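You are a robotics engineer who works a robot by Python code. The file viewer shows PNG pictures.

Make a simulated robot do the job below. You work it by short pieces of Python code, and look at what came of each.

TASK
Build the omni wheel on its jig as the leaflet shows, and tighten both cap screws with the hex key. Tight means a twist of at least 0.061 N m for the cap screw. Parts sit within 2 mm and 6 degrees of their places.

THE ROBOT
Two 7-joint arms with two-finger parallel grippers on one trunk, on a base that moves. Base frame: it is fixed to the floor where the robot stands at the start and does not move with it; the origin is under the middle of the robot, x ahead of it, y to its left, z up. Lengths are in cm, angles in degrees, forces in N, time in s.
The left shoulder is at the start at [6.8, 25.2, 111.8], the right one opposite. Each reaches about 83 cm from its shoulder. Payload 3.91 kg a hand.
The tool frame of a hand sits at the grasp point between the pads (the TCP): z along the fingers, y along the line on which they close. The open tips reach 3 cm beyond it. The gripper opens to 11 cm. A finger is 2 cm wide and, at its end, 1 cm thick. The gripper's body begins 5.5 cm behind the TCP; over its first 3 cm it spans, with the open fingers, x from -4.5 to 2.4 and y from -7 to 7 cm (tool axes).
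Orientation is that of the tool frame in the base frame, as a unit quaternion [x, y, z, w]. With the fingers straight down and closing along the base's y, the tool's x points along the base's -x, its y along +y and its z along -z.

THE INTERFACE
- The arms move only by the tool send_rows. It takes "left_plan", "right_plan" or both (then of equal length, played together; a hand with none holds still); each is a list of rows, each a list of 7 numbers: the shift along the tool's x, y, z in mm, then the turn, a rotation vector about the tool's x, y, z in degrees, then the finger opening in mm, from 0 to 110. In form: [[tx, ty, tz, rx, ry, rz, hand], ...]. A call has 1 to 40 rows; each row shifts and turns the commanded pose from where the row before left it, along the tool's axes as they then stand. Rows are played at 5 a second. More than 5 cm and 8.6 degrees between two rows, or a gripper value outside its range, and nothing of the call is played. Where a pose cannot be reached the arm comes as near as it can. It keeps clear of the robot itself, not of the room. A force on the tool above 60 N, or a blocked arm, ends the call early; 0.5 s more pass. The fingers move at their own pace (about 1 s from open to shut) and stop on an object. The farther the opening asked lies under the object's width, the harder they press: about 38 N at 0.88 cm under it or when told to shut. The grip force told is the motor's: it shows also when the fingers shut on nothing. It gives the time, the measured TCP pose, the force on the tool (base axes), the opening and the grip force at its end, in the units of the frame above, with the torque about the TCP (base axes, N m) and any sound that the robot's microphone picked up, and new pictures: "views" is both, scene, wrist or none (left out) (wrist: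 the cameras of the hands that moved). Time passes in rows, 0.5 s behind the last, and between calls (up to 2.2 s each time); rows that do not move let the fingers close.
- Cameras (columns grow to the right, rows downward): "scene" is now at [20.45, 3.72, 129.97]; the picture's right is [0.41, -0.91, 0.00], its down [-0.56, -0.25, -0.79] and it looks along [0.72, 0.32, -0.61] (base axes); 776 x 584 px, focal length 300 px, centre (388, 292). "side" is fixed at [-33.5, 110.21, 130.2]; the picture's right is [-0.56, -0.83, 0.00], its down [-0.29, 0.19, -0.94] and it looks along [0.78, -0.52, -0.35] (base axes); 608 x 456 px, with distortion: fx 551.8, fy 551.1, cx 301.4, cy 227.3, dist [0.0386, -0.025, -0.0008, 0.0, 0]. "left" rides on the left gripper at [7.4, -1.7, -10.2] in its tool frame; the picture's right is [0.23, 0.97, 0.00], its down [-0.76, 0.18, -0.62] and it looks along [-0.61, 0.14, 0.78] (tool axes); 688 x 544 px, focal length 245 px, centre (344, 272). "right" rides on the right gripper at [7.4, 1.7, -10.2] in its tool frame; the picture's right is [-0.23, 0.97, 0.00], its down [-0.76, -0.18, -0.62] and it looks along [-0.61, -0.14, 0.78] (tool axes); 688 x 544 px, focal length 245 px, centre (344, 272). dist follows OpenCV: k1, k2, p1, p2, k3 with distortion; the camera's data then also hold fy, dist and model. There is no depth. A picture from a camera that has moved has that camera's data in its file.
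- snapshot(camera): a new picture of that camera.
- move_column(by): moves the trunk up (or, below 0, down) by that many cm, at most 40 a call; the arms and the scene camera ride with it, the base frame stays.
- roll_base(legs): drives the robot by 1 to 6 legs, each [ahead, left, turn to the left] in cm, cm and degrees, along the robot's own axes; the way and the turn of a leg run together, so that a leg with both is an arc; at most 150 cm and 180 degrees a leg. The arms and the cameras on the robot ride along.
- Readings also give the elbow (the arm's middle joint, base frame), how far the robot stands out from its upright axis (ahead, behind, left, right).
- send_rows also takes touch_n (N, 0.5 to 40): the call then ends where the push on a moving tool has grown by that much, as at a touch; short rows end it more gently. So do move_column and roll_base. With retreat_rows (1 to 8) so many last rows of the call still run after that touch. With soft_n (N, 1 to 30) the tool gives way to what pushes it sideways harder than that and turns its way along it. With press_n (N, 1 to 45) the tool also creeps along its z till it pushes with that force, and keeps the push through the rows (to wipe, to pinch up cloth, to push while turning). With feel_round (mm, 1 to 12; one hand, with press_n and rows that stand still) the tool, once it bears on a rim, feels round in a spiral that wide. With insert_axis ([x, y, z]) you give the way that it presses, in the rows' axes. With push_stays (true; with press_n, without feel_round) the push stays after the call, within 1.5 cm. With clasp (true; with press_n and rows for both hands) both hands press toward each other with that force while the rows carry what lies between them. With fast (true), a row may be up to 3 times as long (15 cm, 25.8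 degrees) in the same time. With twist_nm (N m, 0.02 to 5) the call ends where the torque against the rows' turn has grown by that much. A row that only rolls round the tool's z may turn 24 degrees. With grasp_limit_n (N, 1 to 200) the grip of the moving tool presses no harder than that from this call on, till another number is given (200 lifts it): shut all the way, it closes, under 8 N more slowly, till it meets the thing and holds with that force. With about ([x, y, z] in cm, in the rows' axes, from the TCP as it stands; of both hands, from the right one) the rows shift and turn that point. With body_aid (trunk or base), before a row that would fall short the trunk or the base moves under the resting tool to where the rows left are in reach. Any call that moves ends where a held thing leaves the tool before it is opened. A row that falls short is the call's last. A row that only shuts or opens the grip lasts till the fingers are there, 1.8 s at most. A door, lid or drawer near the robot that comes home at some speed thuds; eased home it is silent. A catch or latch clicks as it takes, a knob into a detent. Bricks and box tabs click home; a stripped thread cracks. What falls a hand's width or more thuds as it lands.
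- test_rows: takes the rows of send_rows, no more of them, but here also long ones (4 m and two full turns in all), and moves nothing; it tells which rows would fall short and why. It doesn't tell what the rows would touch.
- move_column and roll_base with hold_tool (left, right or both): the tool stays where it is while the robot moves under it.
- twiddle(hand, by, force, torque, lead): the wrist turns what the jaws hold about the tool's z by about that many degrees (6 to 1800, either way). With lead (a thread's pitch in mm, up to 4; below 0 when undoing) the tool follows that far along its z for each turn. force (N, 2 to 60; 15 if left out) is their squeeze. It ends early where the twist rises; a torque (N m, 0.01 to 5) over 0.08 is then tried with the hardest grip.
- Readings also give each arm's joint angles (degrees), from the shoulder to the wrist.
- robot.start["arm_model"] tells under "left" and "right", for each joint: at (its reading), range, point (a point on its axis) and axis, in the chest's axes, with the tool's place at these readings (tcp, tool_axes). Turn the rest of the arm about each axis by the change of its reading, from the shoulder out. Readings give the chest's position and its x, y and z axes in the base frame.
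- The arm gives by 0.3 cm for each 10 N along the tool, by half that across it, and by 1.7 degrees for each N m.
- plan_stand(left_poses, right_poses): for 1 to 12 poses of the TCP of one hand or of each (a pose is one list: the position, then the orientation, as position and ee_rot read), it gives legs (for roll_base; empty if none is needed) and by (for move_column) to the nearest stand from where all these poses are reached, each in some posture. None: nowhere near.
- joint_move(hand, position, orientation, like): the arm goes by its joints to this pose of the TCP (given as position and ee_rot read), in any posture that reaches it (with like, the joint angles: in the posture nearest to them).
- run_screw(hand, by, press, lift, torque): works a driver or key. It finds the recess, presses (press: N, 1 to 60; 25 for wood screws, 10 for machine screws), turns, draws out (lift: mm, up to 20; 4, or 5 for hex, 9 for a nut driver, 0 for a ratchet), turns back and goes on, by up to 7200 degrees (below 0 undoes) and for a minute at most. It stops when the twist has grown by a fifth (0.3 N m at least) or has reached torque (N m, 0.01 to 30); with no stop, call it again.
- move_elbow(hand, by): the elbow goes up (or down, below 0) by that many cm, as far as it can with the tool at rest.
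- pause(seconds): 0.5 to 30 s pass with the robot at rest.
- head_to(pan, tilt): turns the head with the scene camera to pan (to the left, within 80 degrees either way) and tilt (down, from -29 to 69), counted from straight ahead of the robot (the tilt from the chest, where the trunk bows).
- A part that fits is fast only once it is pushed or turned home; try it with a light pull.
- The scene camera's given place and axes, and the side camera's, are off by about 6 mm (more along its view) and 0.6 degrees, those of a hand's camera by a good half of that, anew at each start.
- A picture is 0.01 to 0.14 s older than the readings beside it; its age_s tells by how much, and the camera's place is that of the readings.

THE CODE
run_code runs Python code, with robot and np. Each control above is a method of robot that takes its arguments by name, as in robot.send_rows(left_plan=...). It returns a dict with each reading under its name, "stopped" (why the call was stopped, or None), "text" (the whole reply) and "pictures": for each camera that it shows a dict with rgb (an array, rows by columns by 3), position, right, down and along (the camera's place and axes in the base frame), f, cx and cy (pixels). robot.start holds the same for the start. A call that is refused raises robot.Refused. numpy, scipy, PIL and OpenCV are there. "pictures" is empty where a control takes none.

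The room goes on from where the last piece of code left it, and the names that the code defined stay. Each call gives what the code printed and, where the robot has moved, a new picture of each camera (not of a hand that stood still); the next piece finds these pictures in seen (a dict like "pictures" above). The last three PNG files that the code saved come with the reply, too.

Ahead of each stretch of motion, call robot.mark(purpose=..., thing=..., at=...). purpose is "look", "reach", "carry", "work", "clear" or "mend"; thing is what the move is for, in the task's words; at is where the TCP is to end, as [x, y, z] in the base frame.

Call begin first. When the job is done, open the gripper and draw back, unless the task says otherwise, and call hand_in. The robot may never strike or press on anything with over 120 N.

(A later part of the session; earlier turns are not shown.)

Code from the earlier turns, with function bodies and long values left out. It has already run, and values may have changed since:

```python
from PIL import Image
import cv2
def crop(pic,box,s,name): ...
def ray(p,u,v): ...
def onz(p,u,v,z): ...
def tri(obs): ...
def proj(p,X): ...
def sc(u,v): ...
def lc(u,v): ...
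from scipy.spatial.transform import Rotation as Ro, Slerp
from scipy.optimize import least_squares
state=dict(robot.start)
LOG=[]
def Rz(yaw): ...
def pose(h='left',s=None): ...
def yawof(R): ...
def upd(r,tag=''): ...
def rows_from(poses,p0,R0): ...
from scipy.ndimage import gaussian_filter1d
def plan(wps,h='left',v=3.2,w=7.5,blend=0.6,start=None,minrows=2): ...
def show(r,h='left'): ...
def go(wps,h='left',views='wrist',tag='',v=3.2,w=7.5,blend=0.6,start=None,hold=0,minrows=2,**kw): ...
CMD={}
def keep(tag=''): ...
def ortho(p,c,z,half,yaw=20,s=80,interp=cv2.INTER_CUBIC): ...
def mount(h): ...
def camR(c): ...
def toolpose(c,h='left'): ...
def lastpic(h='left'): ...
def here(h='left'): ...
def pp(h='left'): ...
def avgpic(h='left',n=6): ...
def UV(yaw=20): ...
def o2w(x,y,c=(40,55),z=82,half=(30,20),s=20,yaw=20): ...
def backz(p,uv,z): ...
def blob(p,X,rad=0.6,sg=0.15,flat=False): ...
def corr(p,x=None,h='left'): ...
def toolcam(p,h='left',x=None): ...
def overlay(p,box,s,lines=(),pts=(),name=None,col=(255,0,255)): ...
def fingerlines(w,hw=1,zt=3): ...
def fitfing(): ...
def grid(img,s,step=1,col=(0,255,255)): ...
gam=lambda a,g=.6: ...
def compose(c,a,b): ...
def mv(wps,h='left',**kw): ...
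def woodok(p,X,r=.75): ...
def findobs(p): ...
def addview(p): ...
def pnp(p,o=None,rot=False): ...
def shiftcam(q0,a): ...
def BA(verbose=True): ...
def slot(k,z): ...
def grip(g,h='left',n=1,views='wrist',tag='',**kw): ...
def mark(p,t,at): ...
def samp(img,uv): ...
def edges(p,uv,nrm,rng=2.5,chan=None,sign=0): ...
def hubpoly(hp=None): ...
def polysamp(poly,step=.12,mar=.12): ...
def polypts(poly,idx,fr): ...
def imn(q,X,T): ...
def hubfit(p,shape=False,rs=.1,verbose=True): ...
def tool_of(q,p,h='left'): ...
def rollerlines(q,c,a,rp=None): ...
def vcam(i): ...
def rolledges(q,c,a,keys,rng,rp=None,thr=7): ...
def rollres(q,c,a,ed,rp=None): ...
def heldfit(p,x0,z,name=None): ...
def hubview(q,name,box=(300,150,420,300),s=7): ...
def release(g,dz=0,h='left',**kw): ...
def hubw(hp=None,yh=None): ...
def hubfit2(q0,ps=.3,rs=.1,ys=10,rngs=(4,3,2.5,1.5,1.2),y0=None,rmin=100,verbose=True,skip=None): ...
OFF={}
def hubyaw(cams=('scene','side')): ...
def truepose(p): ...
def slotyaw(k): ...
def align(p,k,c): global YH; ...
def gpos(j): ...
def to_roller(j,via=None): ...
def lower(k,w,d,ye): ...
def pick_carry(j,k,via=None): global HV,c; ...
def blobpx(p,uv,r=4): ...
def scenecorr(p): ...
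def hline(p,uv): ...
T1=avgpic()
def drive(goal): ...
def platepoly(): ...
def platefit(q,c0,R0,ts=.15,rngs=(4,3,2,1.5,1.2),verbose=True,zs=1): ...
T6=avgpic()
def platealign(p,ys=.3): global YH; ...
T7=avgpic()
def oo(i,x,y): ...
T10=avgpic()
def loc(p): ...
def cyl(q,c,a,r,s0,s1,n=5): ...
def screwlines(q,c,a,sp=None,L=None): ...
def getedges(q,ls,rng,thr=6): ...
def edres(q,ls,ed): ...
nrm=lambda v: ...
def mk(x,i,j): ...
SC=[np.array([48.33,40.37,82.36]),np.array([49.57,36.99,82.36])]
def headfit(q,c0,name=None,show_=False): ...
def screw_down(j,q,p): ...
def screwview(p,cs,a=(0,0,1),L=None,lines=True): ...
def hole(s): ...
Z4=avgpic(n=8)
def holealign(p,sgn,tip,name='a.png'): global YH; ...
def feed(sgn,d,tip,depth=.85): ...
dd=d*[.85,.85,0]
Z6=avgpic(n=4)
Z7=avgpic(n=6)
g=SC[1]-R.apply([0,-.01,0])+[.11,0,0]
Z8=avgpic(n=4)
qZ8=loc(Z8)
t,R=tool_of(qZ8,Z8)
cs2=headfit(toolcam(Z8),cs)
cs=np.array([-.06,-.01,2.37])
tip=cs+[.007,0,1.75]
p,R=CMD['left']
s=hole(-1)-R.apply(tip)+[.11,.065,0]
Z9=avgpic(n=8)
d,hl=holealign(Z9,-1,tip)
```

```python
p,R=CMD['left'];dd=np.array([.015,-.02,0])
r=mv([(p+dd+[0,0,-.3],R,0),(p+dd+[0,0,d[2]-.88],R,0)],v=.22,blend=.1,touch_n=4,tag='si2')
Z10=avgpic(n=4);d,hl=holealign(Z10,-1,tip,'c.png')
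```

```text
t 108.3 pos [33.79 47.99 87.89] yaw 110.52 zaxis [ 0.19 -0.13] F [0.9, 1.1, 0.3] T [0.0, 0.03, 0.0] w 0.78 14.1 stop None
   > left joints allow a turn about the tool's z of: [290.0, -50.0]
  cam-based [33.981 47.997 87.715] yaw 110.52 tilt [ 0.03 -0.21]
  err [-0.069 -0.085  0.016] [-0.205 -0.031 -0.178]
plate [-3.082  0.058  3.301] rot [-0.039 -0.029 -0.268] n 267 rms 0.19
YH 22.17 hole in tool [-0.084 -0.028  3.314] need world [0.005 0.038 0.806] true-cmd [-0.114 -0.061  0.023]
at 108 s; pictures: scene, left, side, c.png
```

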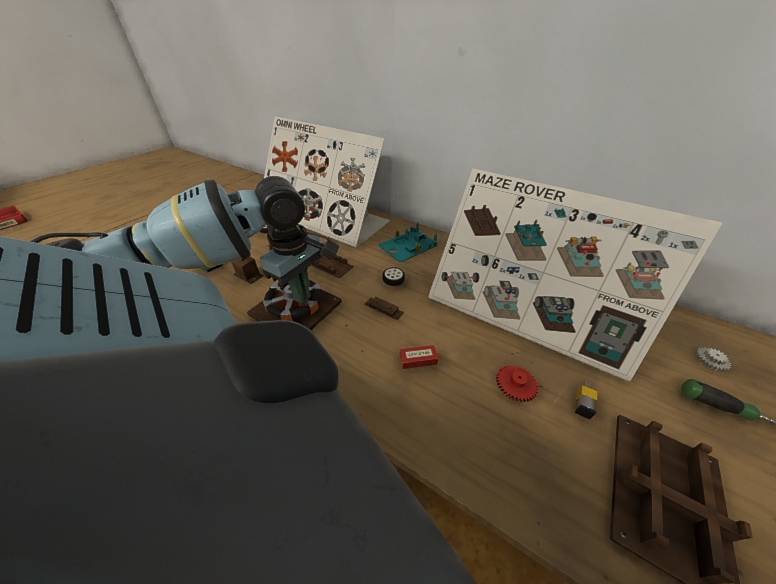

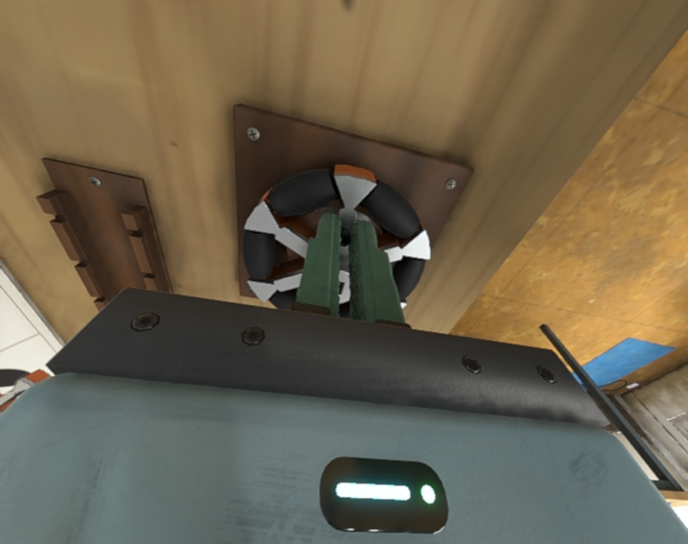

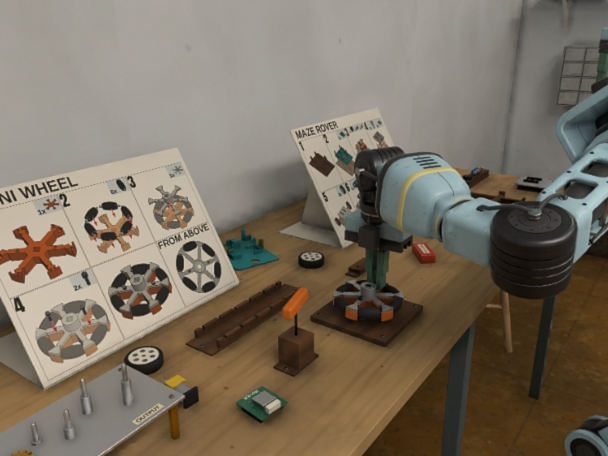

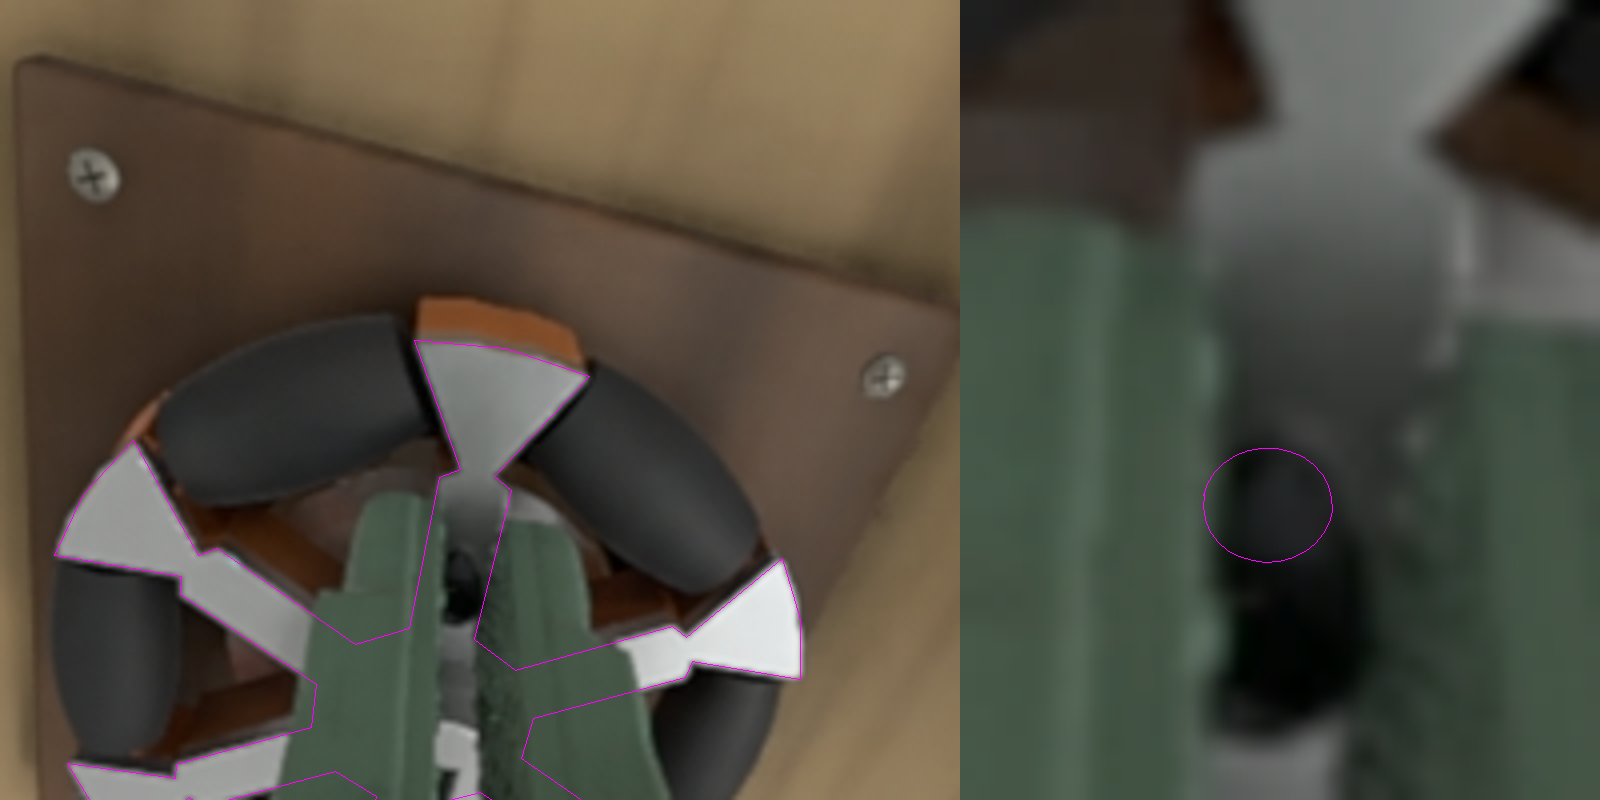

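```python
mark('clear','cap screw 2',hole(-1)+[0,0,7])
release(17,-.08);Z11=avgpic(n=6);d,hl=holealign(Z11,-1,tip,'a.png');assert state['left_grip_width']>1.3
qT7=loc(T7);qT10=loc(T10);qT1=loc(T1);qT6=loc(T6)
KH=np.array([28.19,69.58,84.68])
def boxlines(c,yaw,hx,hy,hz):
    R=Ro.from_euler('z',yaw,degrees=True) if np.isscalar(yaw) else yaw;P_=lambda a,b,d:c+R.apply([a*hx,b*hy,d*hz])
    sq=[(1,1),(1,-1),(-1,-1),(-1,1),(1,1)]
    return [[P_(a,b,d) for a,b in sq] for d in(1,-1)]+[[P_(a,b,1),P_(a,b,-1)] for a,b in sq[:4]]
kv=[vcam(0),vcam(1),qT1,qT6,qT7,qT10]
# silhouette fit of a rounded box
def omask(q):
    im=q['rgb'].astype(float);s=(im[...,0]-im[...,1])/(im[...,0]+im[...,1]+20)
    big=cv2.resize(s.astype(np.float32),None,fx=4,fy=4,interpolation=cv2.INTER_CUBIC)>.19
    n,lab=cv2.connectedComponents(big.astype(np.uint8));u,v=proj(q,np.array([29.5,67.7,90.2]))[0]*4
    m=(lab==lab[int(v),int(u)]).astype(np.uint8);cn=max(cv2.findContours(m,cv2.RETR_EXTERNAL,cv2.CHAIN_APPROX_NONE)[0],key=len)[:,0][::12]
    uv=(cn+.5)/4;return uv[(uv[:,0]<684)]
def sdbox(P_,h,r):
    q=np.abs(P_)-(h-r);return np.linalg.norm(np.maximum(q,0),axis=-1)+np.minimum(q.max(-1),0)-r
def rays(q,uv):
    d=q['along']+((uv[:,0]-q['cx'])/q['f'])[:,None]*q['right']+((uv[:,1]-q['cy'])/q['f'])[:,None]*q['down'];return d/np.linalg.norm(d,axis=1)[:,None]
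sil=[(q_['position'],rays(q_,omask(q_))) for q_ in kv]
def silres(c,R,h,r,sil):
    out=[]
    for o,d in sil:
        o2=R.inv().apply(o-c);d2=R.inv().apply(d);t=(-d2@o2)[:,None]+np.linspace(-4.5,4.5,181)
        out.append(sdbox(o2+d2[:,None]*t[...,None],h,r).min(1))
    return np.concatenate(out)
s=least_squares(lambda x:silres(x[:3],Ro.from_euler('z',x[3],degrees=True),x[4:7],x[7],sil),[28.2,69.6,90,126,3.7,.8,1,.4],loss='cauchy',f_scale=.05,diff_step=None);XK=s.x;print(XK,np.median(np.abs(s.fun)))
ims=[]
for q_ in kv:
    u,v=proj(q_,np.r_[XK[:2],88.5])[0].astype(int);u=min(u,598);ims.append(np.asarray(overlay(q_,(u-90,v-50,u+90,v+55),4,boxlines(XK[:3],XK[3],*XK[4:7])+[[XK[:3],np.r_[XK[:2],84.7]]])))
Image.fromarray(np.vstack([np.hstack(ims[i:i+2]) for i in(0,2,4)])).save('b.png')
```

```text
t 109.2 pos [33.92 48.12 87.59] yaw 110.52 zaxis [ 0.19 -0.13] F [1.4, 0.5, 0.0] T [-0.02, 0.02, -0.03] w 1.66 0.1 stop None
   > left joints allow a turn about the tool's z of: [290.0, -50.0]
plate [-3.083  0.065  3.145] rot [-0.009  0.072 -0.224] n 233 rms 0.20
YH 22.39 hole in tool [-0.084 -0.025  3.16 ] need world [0.   0.04 0.96] true-cmd [-0.109 -0.051 -0.045]
loc [ 0.107  0.054  0.128  0.036  0.028 -0.002] 6 rms 0.35
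loc [ 0.039  0.021  0.009  0.023 -0.005 -0.08 ] 4 rms 0.03
loc [ 0.048 -0.048 -0.09   0.072  0.086 -0.013] 13 rms 0.14
loc [ 0.249 -0.052  0.018  0.075  0.093 -0.002] 6 rms 0.07
[ 28.139  69.323  90.384 125.02    3.693   0.766   1.013   0.503] 0.02305176439837542
at 109 s; pictures: scene, left, side, a.png, b.png
```

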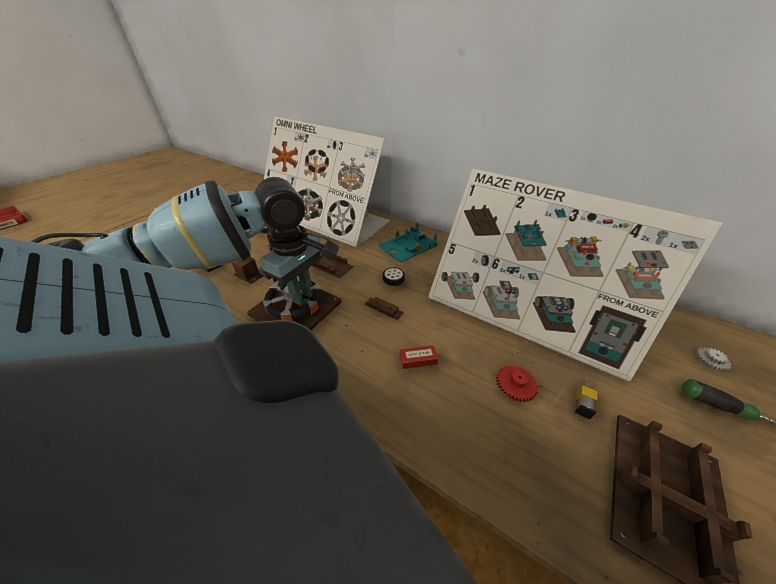

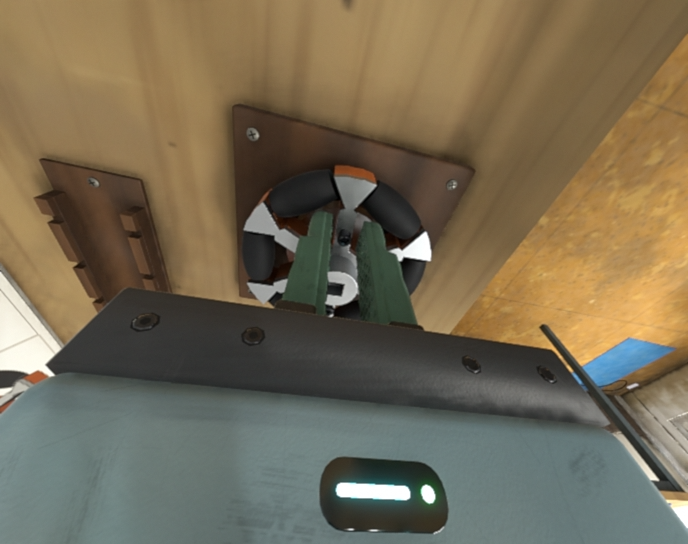

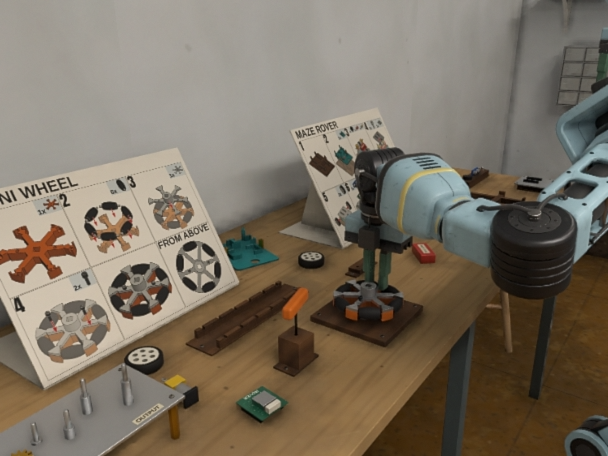

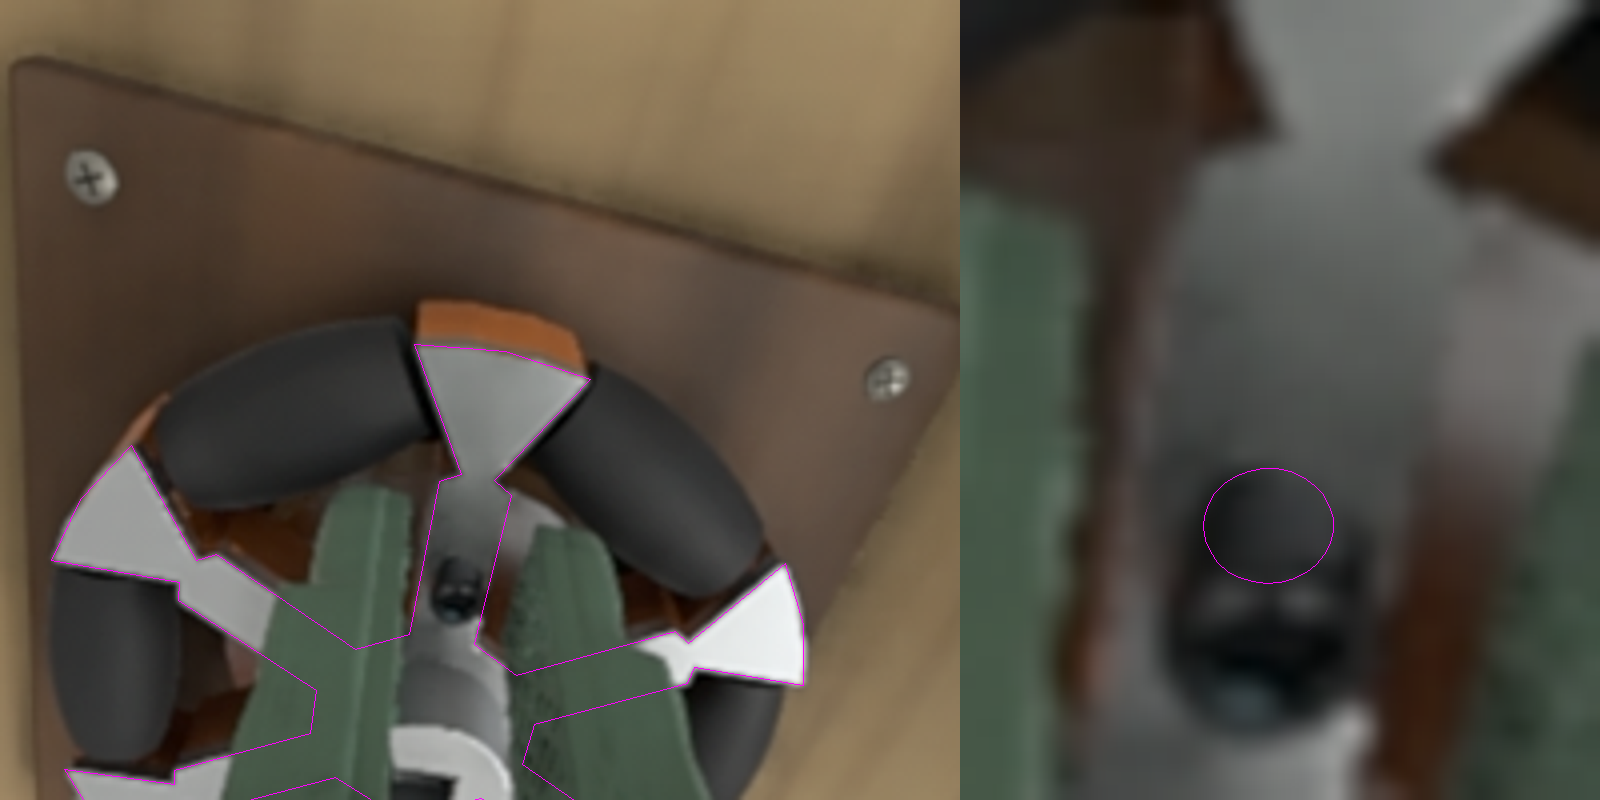

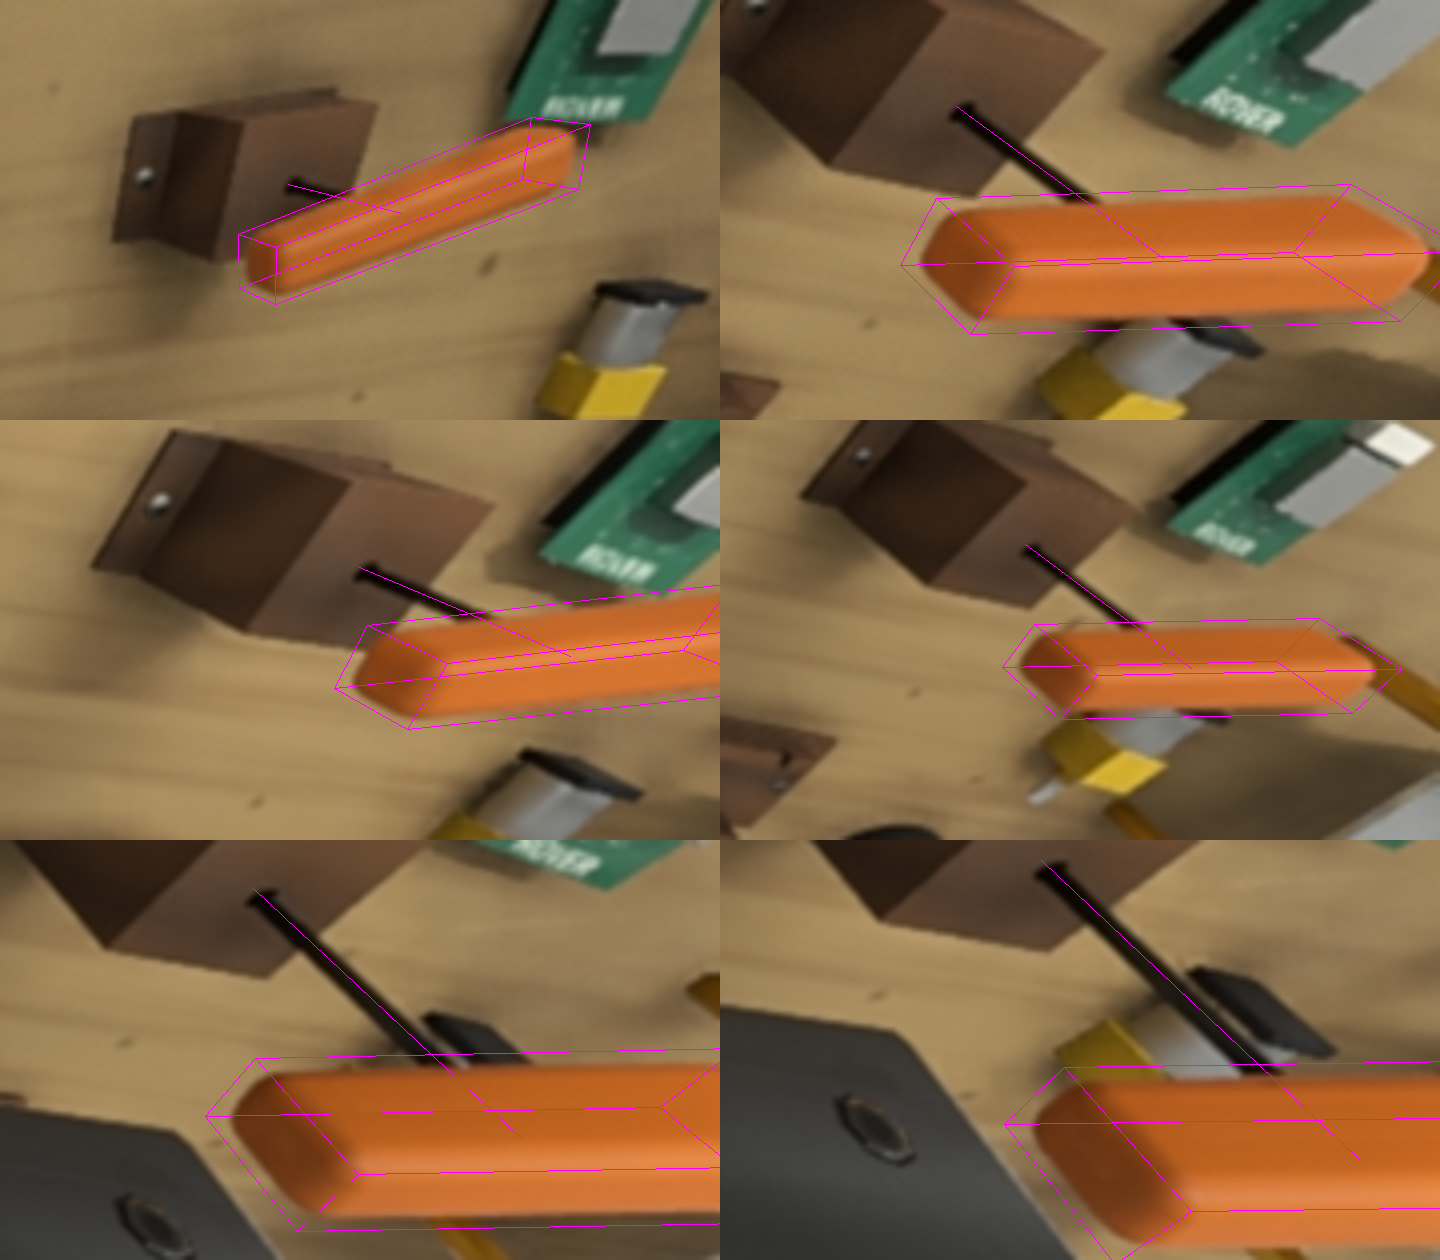

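```python
def shaftpts(q,A,B,n=14,half=6):
    X=A+np.linspace(0,1,n)[:,None]*(B-A);uv,nn=imn(q,X,np.tile(nrm(B-A),(n,1)));t=np.arange(-half,half+.01,.1)
    I=samp(q['rgb'].astype(float),uv[:,None]+t[None,:,None]*nn[:,None])[...,0];out=[]
    for i in range(n):
        k=I[i].argmin();lo=I[i,k];a,b=I[i,:k+1].max(),I[i,k:].max()
        if min(a,b)-lo<25: continue
        l=np.where(I[i,:k]>(a+lo)/2)[0].max();r_=k+np.where(I[i,k:]>(b+lo)/2)[0].min()
        out.append(uv[i]+(t[l]+t[r_])/2*nn[i])
    return np.array(out)
def lineres(q,uv,c,a):
    if len(uv)==0: return np.zeros(0)
    d=np.array([ray(q,*x)[1] for x in uv]);n=np.cross(d,a);n/=np.linalg.norm(n,axis=1)[:,None];return n@(c-q['position'])
hv1=[e['pic'] for e in LOG if e['cam']=='left' and e['tag']=='h'][0];qh1=loc(hv1)
sv=[vcam(1),qT1,qT6,qT7,qT10,qh1]
sp=[shaftpts(q_,np.array([28.19,69.55,85.3]),np.array([28.16,69.45,87.6 if q_ is not qh1 else 85.9]),half=9 if q_ is qh1 else 6) for q_ in sv]
KR=lambda x:Ro.from_rotvec([x[8],x[9],0],degrees=True)*Ro.from_euler('z',x[3],degrees=True)
def f(x):
    R=KR(x);return np.concatenate([silres(x[:3],R,x[4:7],x[7],sil)]+[2*lineres(q_,u_,x[:3],R.apply([0,0,1])) for q_,u_ in zip(sv,sp)])
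s=least_squares(f,np.r_[XK[:8],1.5,0],loss='cauchy',f_scale=.05);XK=s.x;print(XK,np.median(np.abs(s.fun)))
ax=KR(XK).apply([0,0,1]);print('axis',ax*57.3,'at block top',XK[:3]-ax*(XK[2]-84.7))
ims=[np.asarray(grid(gam(ortho(q_,KH,84.6,2.6,yaw=20,s=80)),80)) for q_ in [vcam(0)]+sv[:2]+sv[3:]]
Image.fromarray(np.vstack([np.hstack(ims[:3]),np.hstack(ims[3:])])).save('a.png')
```

```text
loc [ 0.071 -0.025  0.017  0.301 -0.449  0.003] 5 rms 0.75
[ 28.152  69.301  90.389 125.386   3.646   0.769   1.009   0.493   0.889  -0.456] 0.02170740433510132
axis [-0.456 -0.889 57.291] at block top [28.197 69.389 84.701]
at 109 s; pictures: a.png
```

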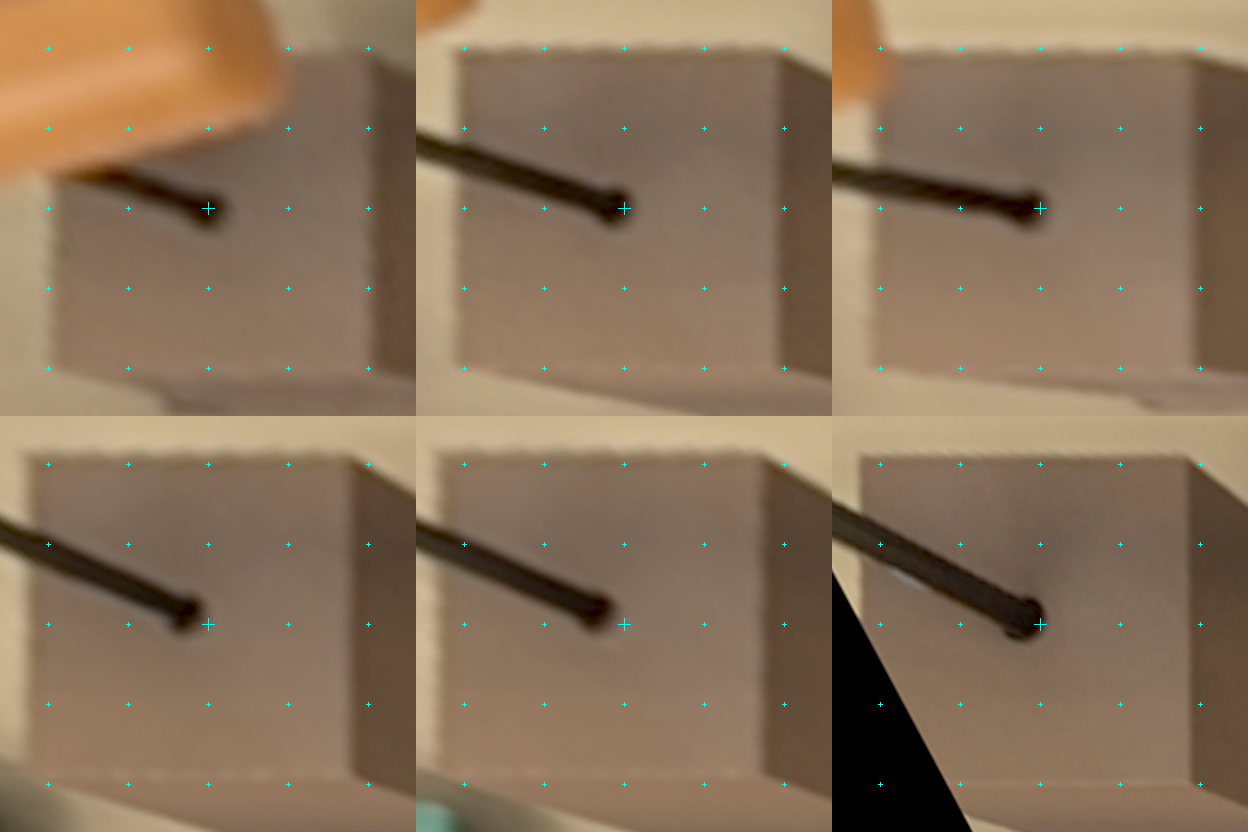

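```python
KC=XK[:3].copy();YK=125.3
p,R=CMD['left'];g=KC+[.11,.05,0]
mark('reach','hex key',KC+[0,0,-1])
r=mv([([p[0],p[1],91],R,17),([p[0]-1.5,p[1]+5,95.5],115,30),([g[0]+.3,g[1]-1,96.6],YK,32),([g[0],g[1],95.3],YK,32)],v=2.8,blend=.45,tag='kh')
K1=avgpic();print(findobs(K1))
q_=corr(K1);overlay(q_,(240,60,460,300),5,boxlines(XK[:3],KR(XK),*XK[4:7])+[[XK[:3],XK[:3]-5.4*ax]],name='a.png');
```

```text
t 112.0 pos [28.17 69.53 95.35] yaw 125.49 zaxis [ 0.15 -0.21] F [-0.7, -1.2, -0.2] T [0.02, 0.01, -0.02] w 3.04 0.0 stop None
   > left joints allow a turn about the tool's z of: [260.0, -80.0]
  cam-based [28.281 69.43  95.342] yaw 125.44 tilt [ 0.01 -0.2 ]
  err [0.019 0.079 0.042] [-0.2   -0.008  0.14 ]
{'k4': array([231.053, 197.747]), 'k7': array([398.74 ,  54.081]), 'k8': array([479.606, 165.437]), 'k9': array([407.767, 124.033])}
at 112 s; pictures: scene, left, side, a.png
```

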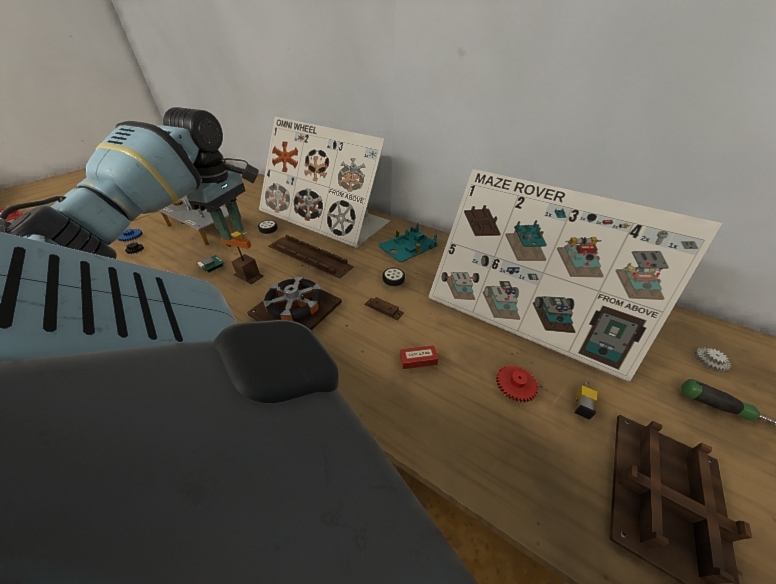

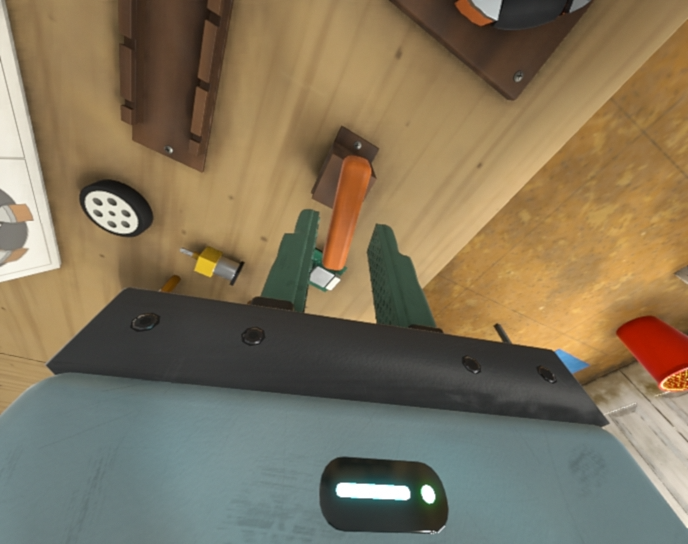

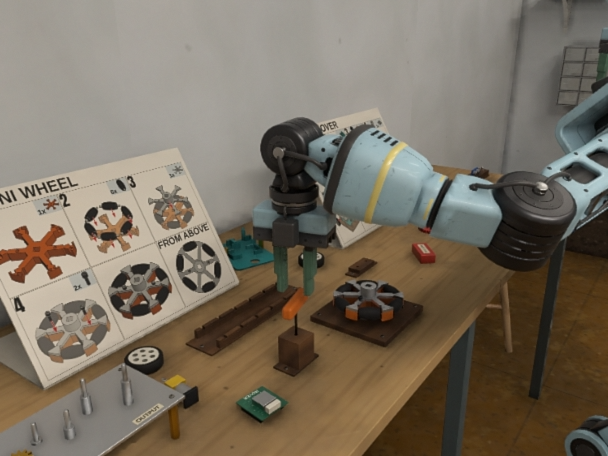

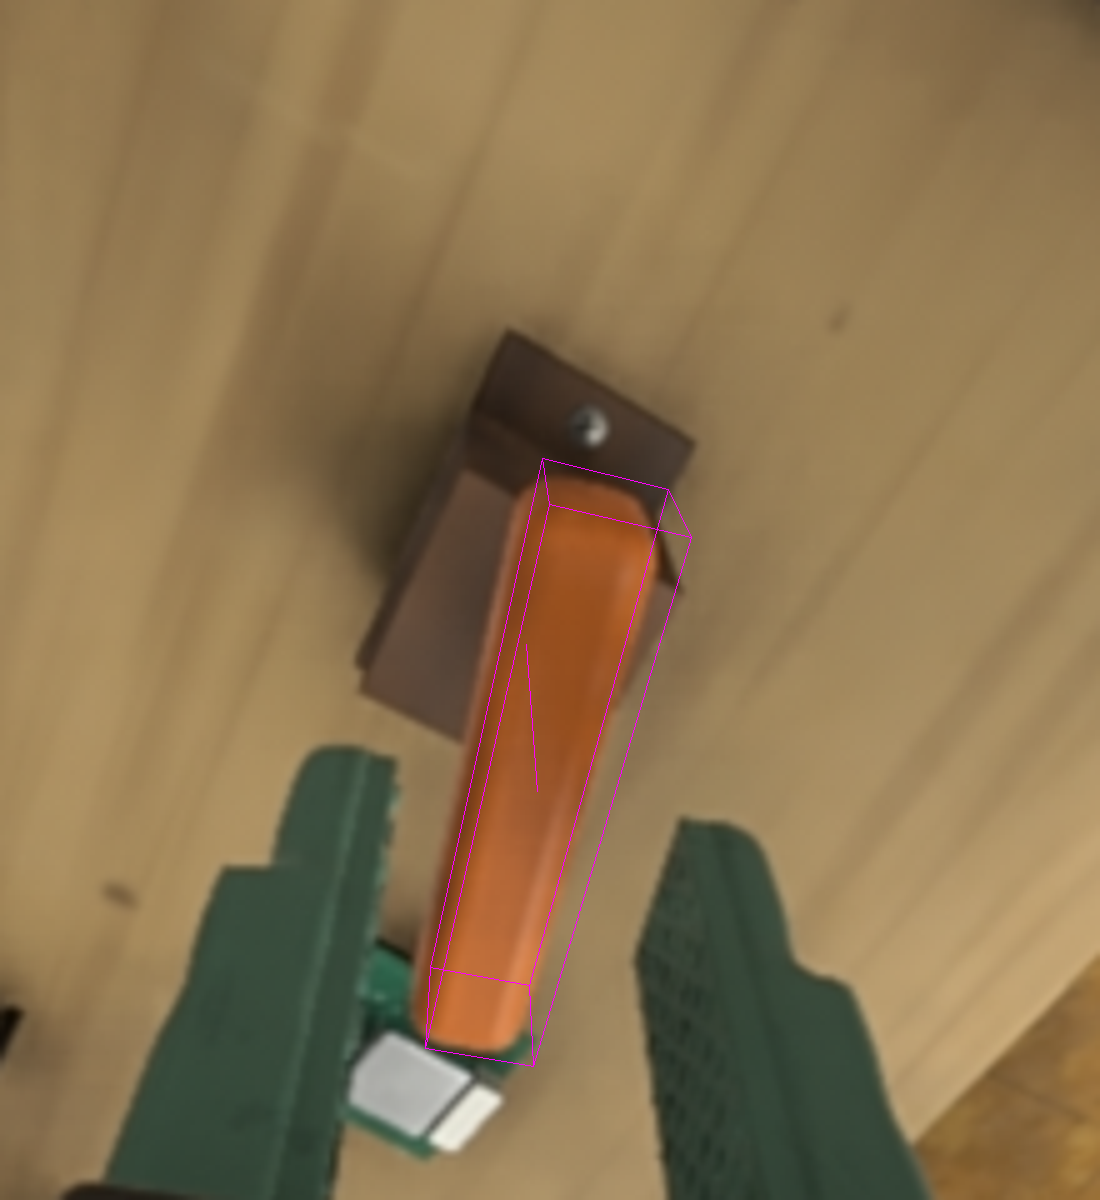

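```python
qK1=loc(K1)
def hsil(q,c,R,h,r,rng=2.0):
    # silhouette points by colour edges, starting from the colour mask
    im=q['rgb'].astype(float);s=(im[...,0]-im[...,1])/(im[...,0]+im[...,1]+20)
    big=cv2.resize(s.astype(np.float32),None,fx=4,fy=4,interpolation=cv2.INTER_CUBIC)>.17
    n,lab=cv2.connectedComponents(big.astype(np.uint8));u,v=proj(q,c+R.apply([-2,0,0]))[0]*4
    m=(lab==lab[int(v),int(u)]).astype(np.uint8);cn=(max(cv2.findContours(m,cv2.RETR_EXTERNAL,cv2.CHAIN_APPROX_NONE)[0],key=len)[:,0]+.5)/4
    cn=gaussian_filter1d(cn,5,axis=0,mode='wrap');T=np.gradient(cn,axis=0);T/=np.linalg.norm(T,axis=1)[:,None];nn=np.c_[-T[:,1],T[:,0]]
    e,g,ci,co=edges(q,cn[::10],nn[::10],rng)
    fing=lambda c:(c[:,1]>c[:,0]+3)&(c[:,0]>.55*c[:,1])
    return e[(g>8)&(e[:,0]<683)&~fing(ci)&~fing(co)&(e[:,1]<286+(e[:,0]-125)*.143+100*(e[:,0]>560))]
kv2=kv+[qK1];sil=[(q_['position'],rays(q_,hsil(q_,XK[:3],KR(XK),XK[4:7],XK[7]))) for q_ in kv2]
def f(x):
    R=KR(x);out=[]
    for i,(o,d) in enumerate(sil): out.append(silres(x[:3],R,x[4:7],x[7],[(o+x[10+3*i:13+3*i],d)]))
    for i,k in enumerate((1,2,3,4,5)): out.append(2*lineres(shiftcam(sv[i],x[10+3*k:13+3*k]),sp[i],x[:3],R.apply([0,0,1])))
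    r=np.concatenate(out)/.04;r=np.sign(r)*np.sqrt(np.log1p(r*r));return np.r_[r,x[10:]/.03]
s=least_squares(f,np.r_[XK[:10],np.zeros(21)],max_nfev=25);XK2=s.x;print(XK2[:10],XK2[10:].reshape(-1,3))
ax=KR(XK2).apply([0,0,1]);print(ax*57.3,XK2[:3]-5.4*ax)
t,R=tool_of(shiftcam(qK1,XK2[-3:]),K1);print('handle in tool',R.inv().apply(XK2[:3]-t),'true-cmd',t-CMD['left'][0],yawof(R))
def ob(q_,x,y): return (q_,*proj(q_,o2w(x%416,y%416,KH,84.6,2.6,80,20))[0])
print('hole',tri([ob(vcam(0),208,212),ob(sv[0],615,207),ob(sv[1],1027,209),ob(sv[3],185,613),ob(sv[4],596,611),ob(sv[5],1024,619)]))
```

```text
loc [-0.064 -0.147 -0.06  -0.078  0.055 -0.002] 4 rms 0.04
[ 28.174  69.325  90.353 125.17    3.691   0.798   1.017   0.567   0.344  -0.286] [[ 0.015 -0.014 -0.015]
 [ 0.014 -0.002  0.01 ]
 [ 0.009  0.008  0.013]
 [ 0.012 -0.005  0.001]
 [-0.001  0.01  -0.014]
 [ 0.001 -0.002  0.003]
 [-0.05   0.005  0.002]]
[-0.286 -0.344 57.298] [28.201 69.357 84.953]
handle in tool [-0.048 -0.059  4.929] true-cmd [-0.104 -0.076 -0.018] 125.43808515316688
hole (array([28.169, 69.368, 84.929]), [0.02161614155068054, 0.025825432621407397, 0.013662683247540332, 0.021920183164711688, 0.021105379542567602, 0.046903600175993])
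at 112 s; pictures: none, as the robot has not moved
```

```python
KC=XK2[:3].copy();HD=XK2[4:7].copy();HR=XK2[7];KH=np.array([28.18,69.36,84.95])
p,R=CMD['left'];dd=R.apply([-.06,-.03,0]);R1=Rz(125.1)
r=mv([(p+dd+[0,0,-1],R1,30),(p+dd+[0,0,-5.95],R1,30)],v=2,blend=.3,tag='kg')
def handlefit(p,c0,zs=.05,tilt=.3):
    tc=toolcam(p);uv=hsil(tc,c0,Ro.from_euler('z',180,degrees=True),HD,HR);sl=[(tc['position'],rays(tc,uv))]
    def f(x):
        r=silres(x[:3],Ro.from_rotvec(x[3:],degrees=True),HD,HR,sl)/.04;return np.r_[np.sign(r)*np.sqrt(np.log1p(r*r)),(x[2]-c0[2])/zs,x[3:5]/tilt]
    x=least_squares(f,np.r_[c0,0,0,0]).x;print('handle',x,len(uv));return x
K2=avgpic(n=4);qK2=loc(K2);t,R=tool_of(qK2,K2);ch=R.inv().apply(KC-t);print(ch,'hole in tool',R.inv().apply(KH-t));x=handlefit(K2,ch,.01)
assert np.hypot(*x[:2])<.25
grip(0,grasp_limit_n=200,n=2,tag='kc');K3=avgpic(n=4);x=handlefit(K3,ch,.01)
KGRASP=CMD['left']
Image.fromarray(np.hstack([overlay(toolcam(k),(290,130,420,330),5,boxlines(x[:3],0,*HD)+[[(0,0,0),(0,0,9)]]) for k in(K2,K3)])).save('a.png')
```

```text
t 113.5 pos [28.22 69.34 89.43] yaw 124.87 zaxis [-0.   -0.26] F [-0.3, 0.7, 0.3] T [0.01, -0.01, 0.0] w 3.04 0.0 stop None
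   > left joints allow a turn about the tool's z of: [260.0, -80.0]
  cam-based [28.286 69.235 89.307] yaw 124.98 tilt [ 0.2  -0.15]
  err [ 0.034 -0.182 -0.043] [-0.145 -0.2   -0.117]
loc [-0.028  0.006 -0.032 -0.056  0.111  0.002] 4 rms 0.08
[-0.11   0.    -1.073] hole in tool [-0.156 -0.029  4.33 ]
handle [-0.075 -0.031 -1.072 -0.05   0.101 -0.229] 89
t 114.2 pos [28.33 69.36 89.36] yaw 124.87 zaxis [-0.   -0.26] F [0.2, 0.0, 0.4] T [0.02, -0.02, -0.01] w 1.5 38.1 stop None
   > left joints allow a turn about the tool's z of: [260.0, -80.0]
handle [-0.033 -0.062 -1.073 -0.021  0.042 -0.098] 75
at 114 s; pictures: scene, left, side, a.png
```

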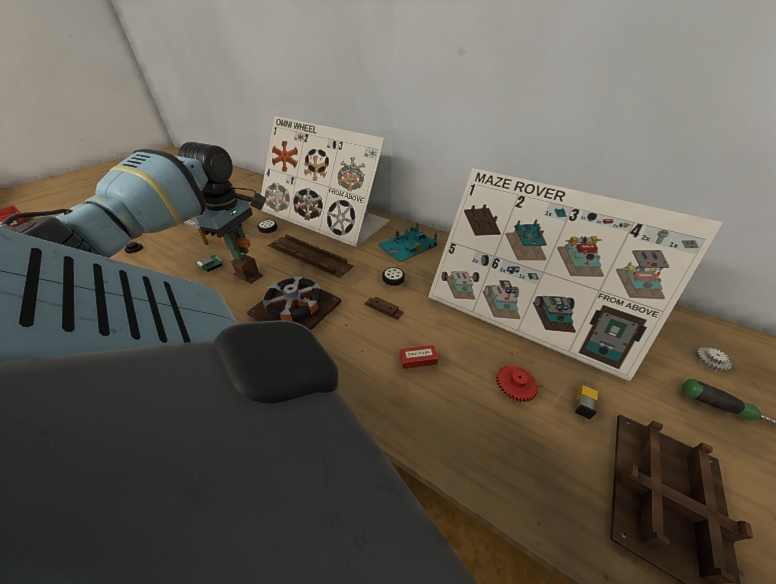

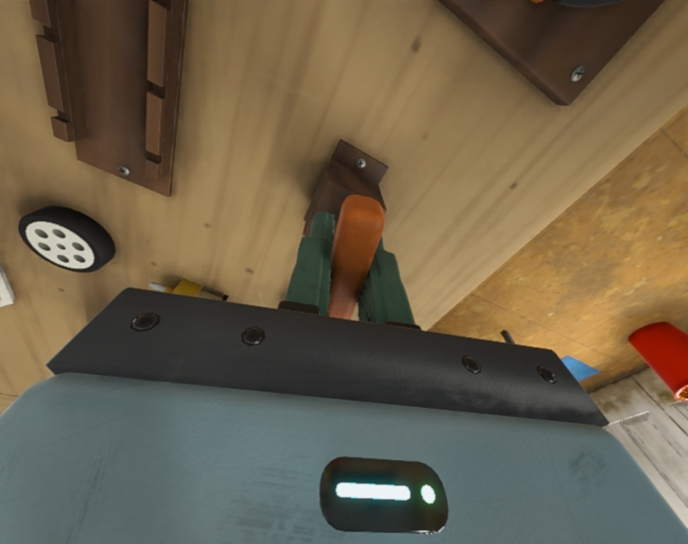

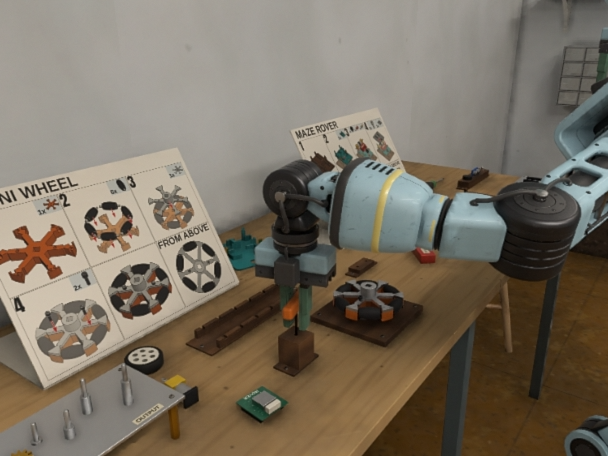

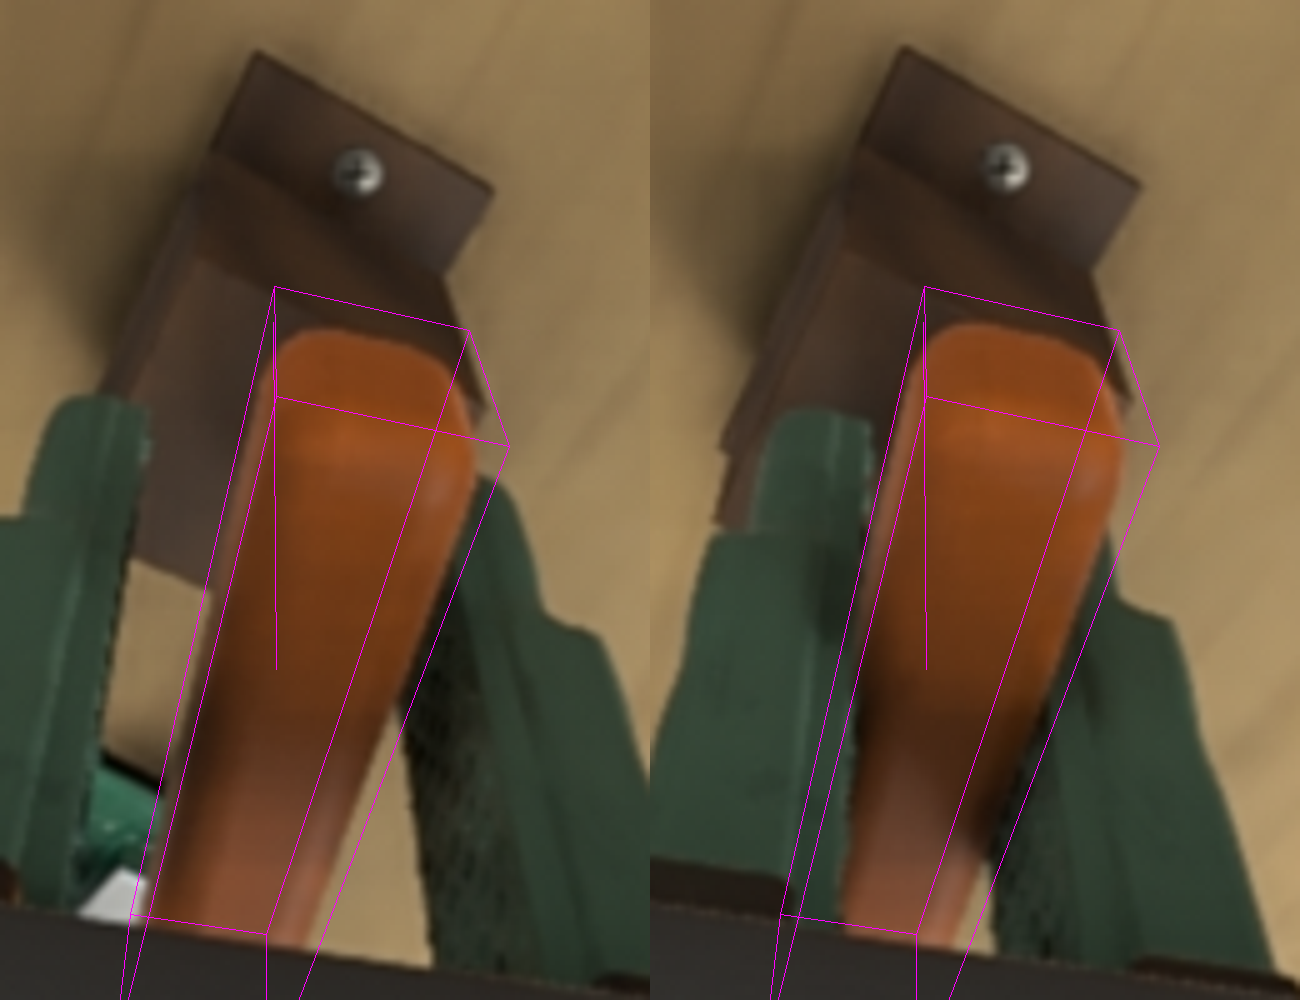

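```python
p,R=CMD['left'];YH=22.3
mark('carry','hex key',hole(1)+[0,0,10])
r=mv([(p+[0,0,6.5],R,0),([29.6,64,97.3],132,0)],v=1.8,blend=.4,tag='kl')
K4=avgpic(n=10);qK4=loc(K4);t,R=tool_of(qK4,K4);x=handlefit(K4,ch,.03)
q_=toolcam(K4);q_['rgb']=gam(q_['rgb'],.8)
a=overlay(q_,(330,180,365,220),18);b=overlay(q_,(330,180,365,220),18,pts=[(0,0,z) for z in(7,8,9,10)])
Image.fromarray(np.hstack([a,b])).save('a.png')
sd4=avgpic('side',12);sn4=avgpic('scene',12);ims=[]
for q_ in (shiftcam(sd4,OFF['side'][0]),scenecorr(sn4)):
    u,v=proj(q_,t+R.apply([0,0,4]))[0].astype(int);q_['rgb']=gam(q_['rgb']);ims.append(np.asarray(overlay(q_,(u-30,v-45,u+30,v+45),11,pts=[t+R.apply([0,0,z]) for z in(3,7,8,9,10)])))
Image.fromarray(np.hstack(ims)).save('b.png')
```

```text
t 116.4 pos [29.5  64.14 97.2 ] yaw 132.10 zaxis [ 0.52 -0.23] F [-0.5, 0.3, -1.1] T [-0.01, 0.04, -0.04] w 1.5 38.2 stop None
   > left joints allow a turn about the tool's z of: [280.0, -60.0]
  cam-based [29.435 63.854 97.208] yaw 132.08 tilt [ 0.39 -0.27]
  err [-0.165 -0.146 -0.092] [-0.275 -0.386  0.084]
loc [-0.045  0.061  0.     0.008  0.003  0.004] 4 rms 0.04
handle [-0.057 -0.068 -1.076  0.023  0.03  -0.   ] 65
at 116 s; pictures: scene, left, side, a.png, b.png
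```

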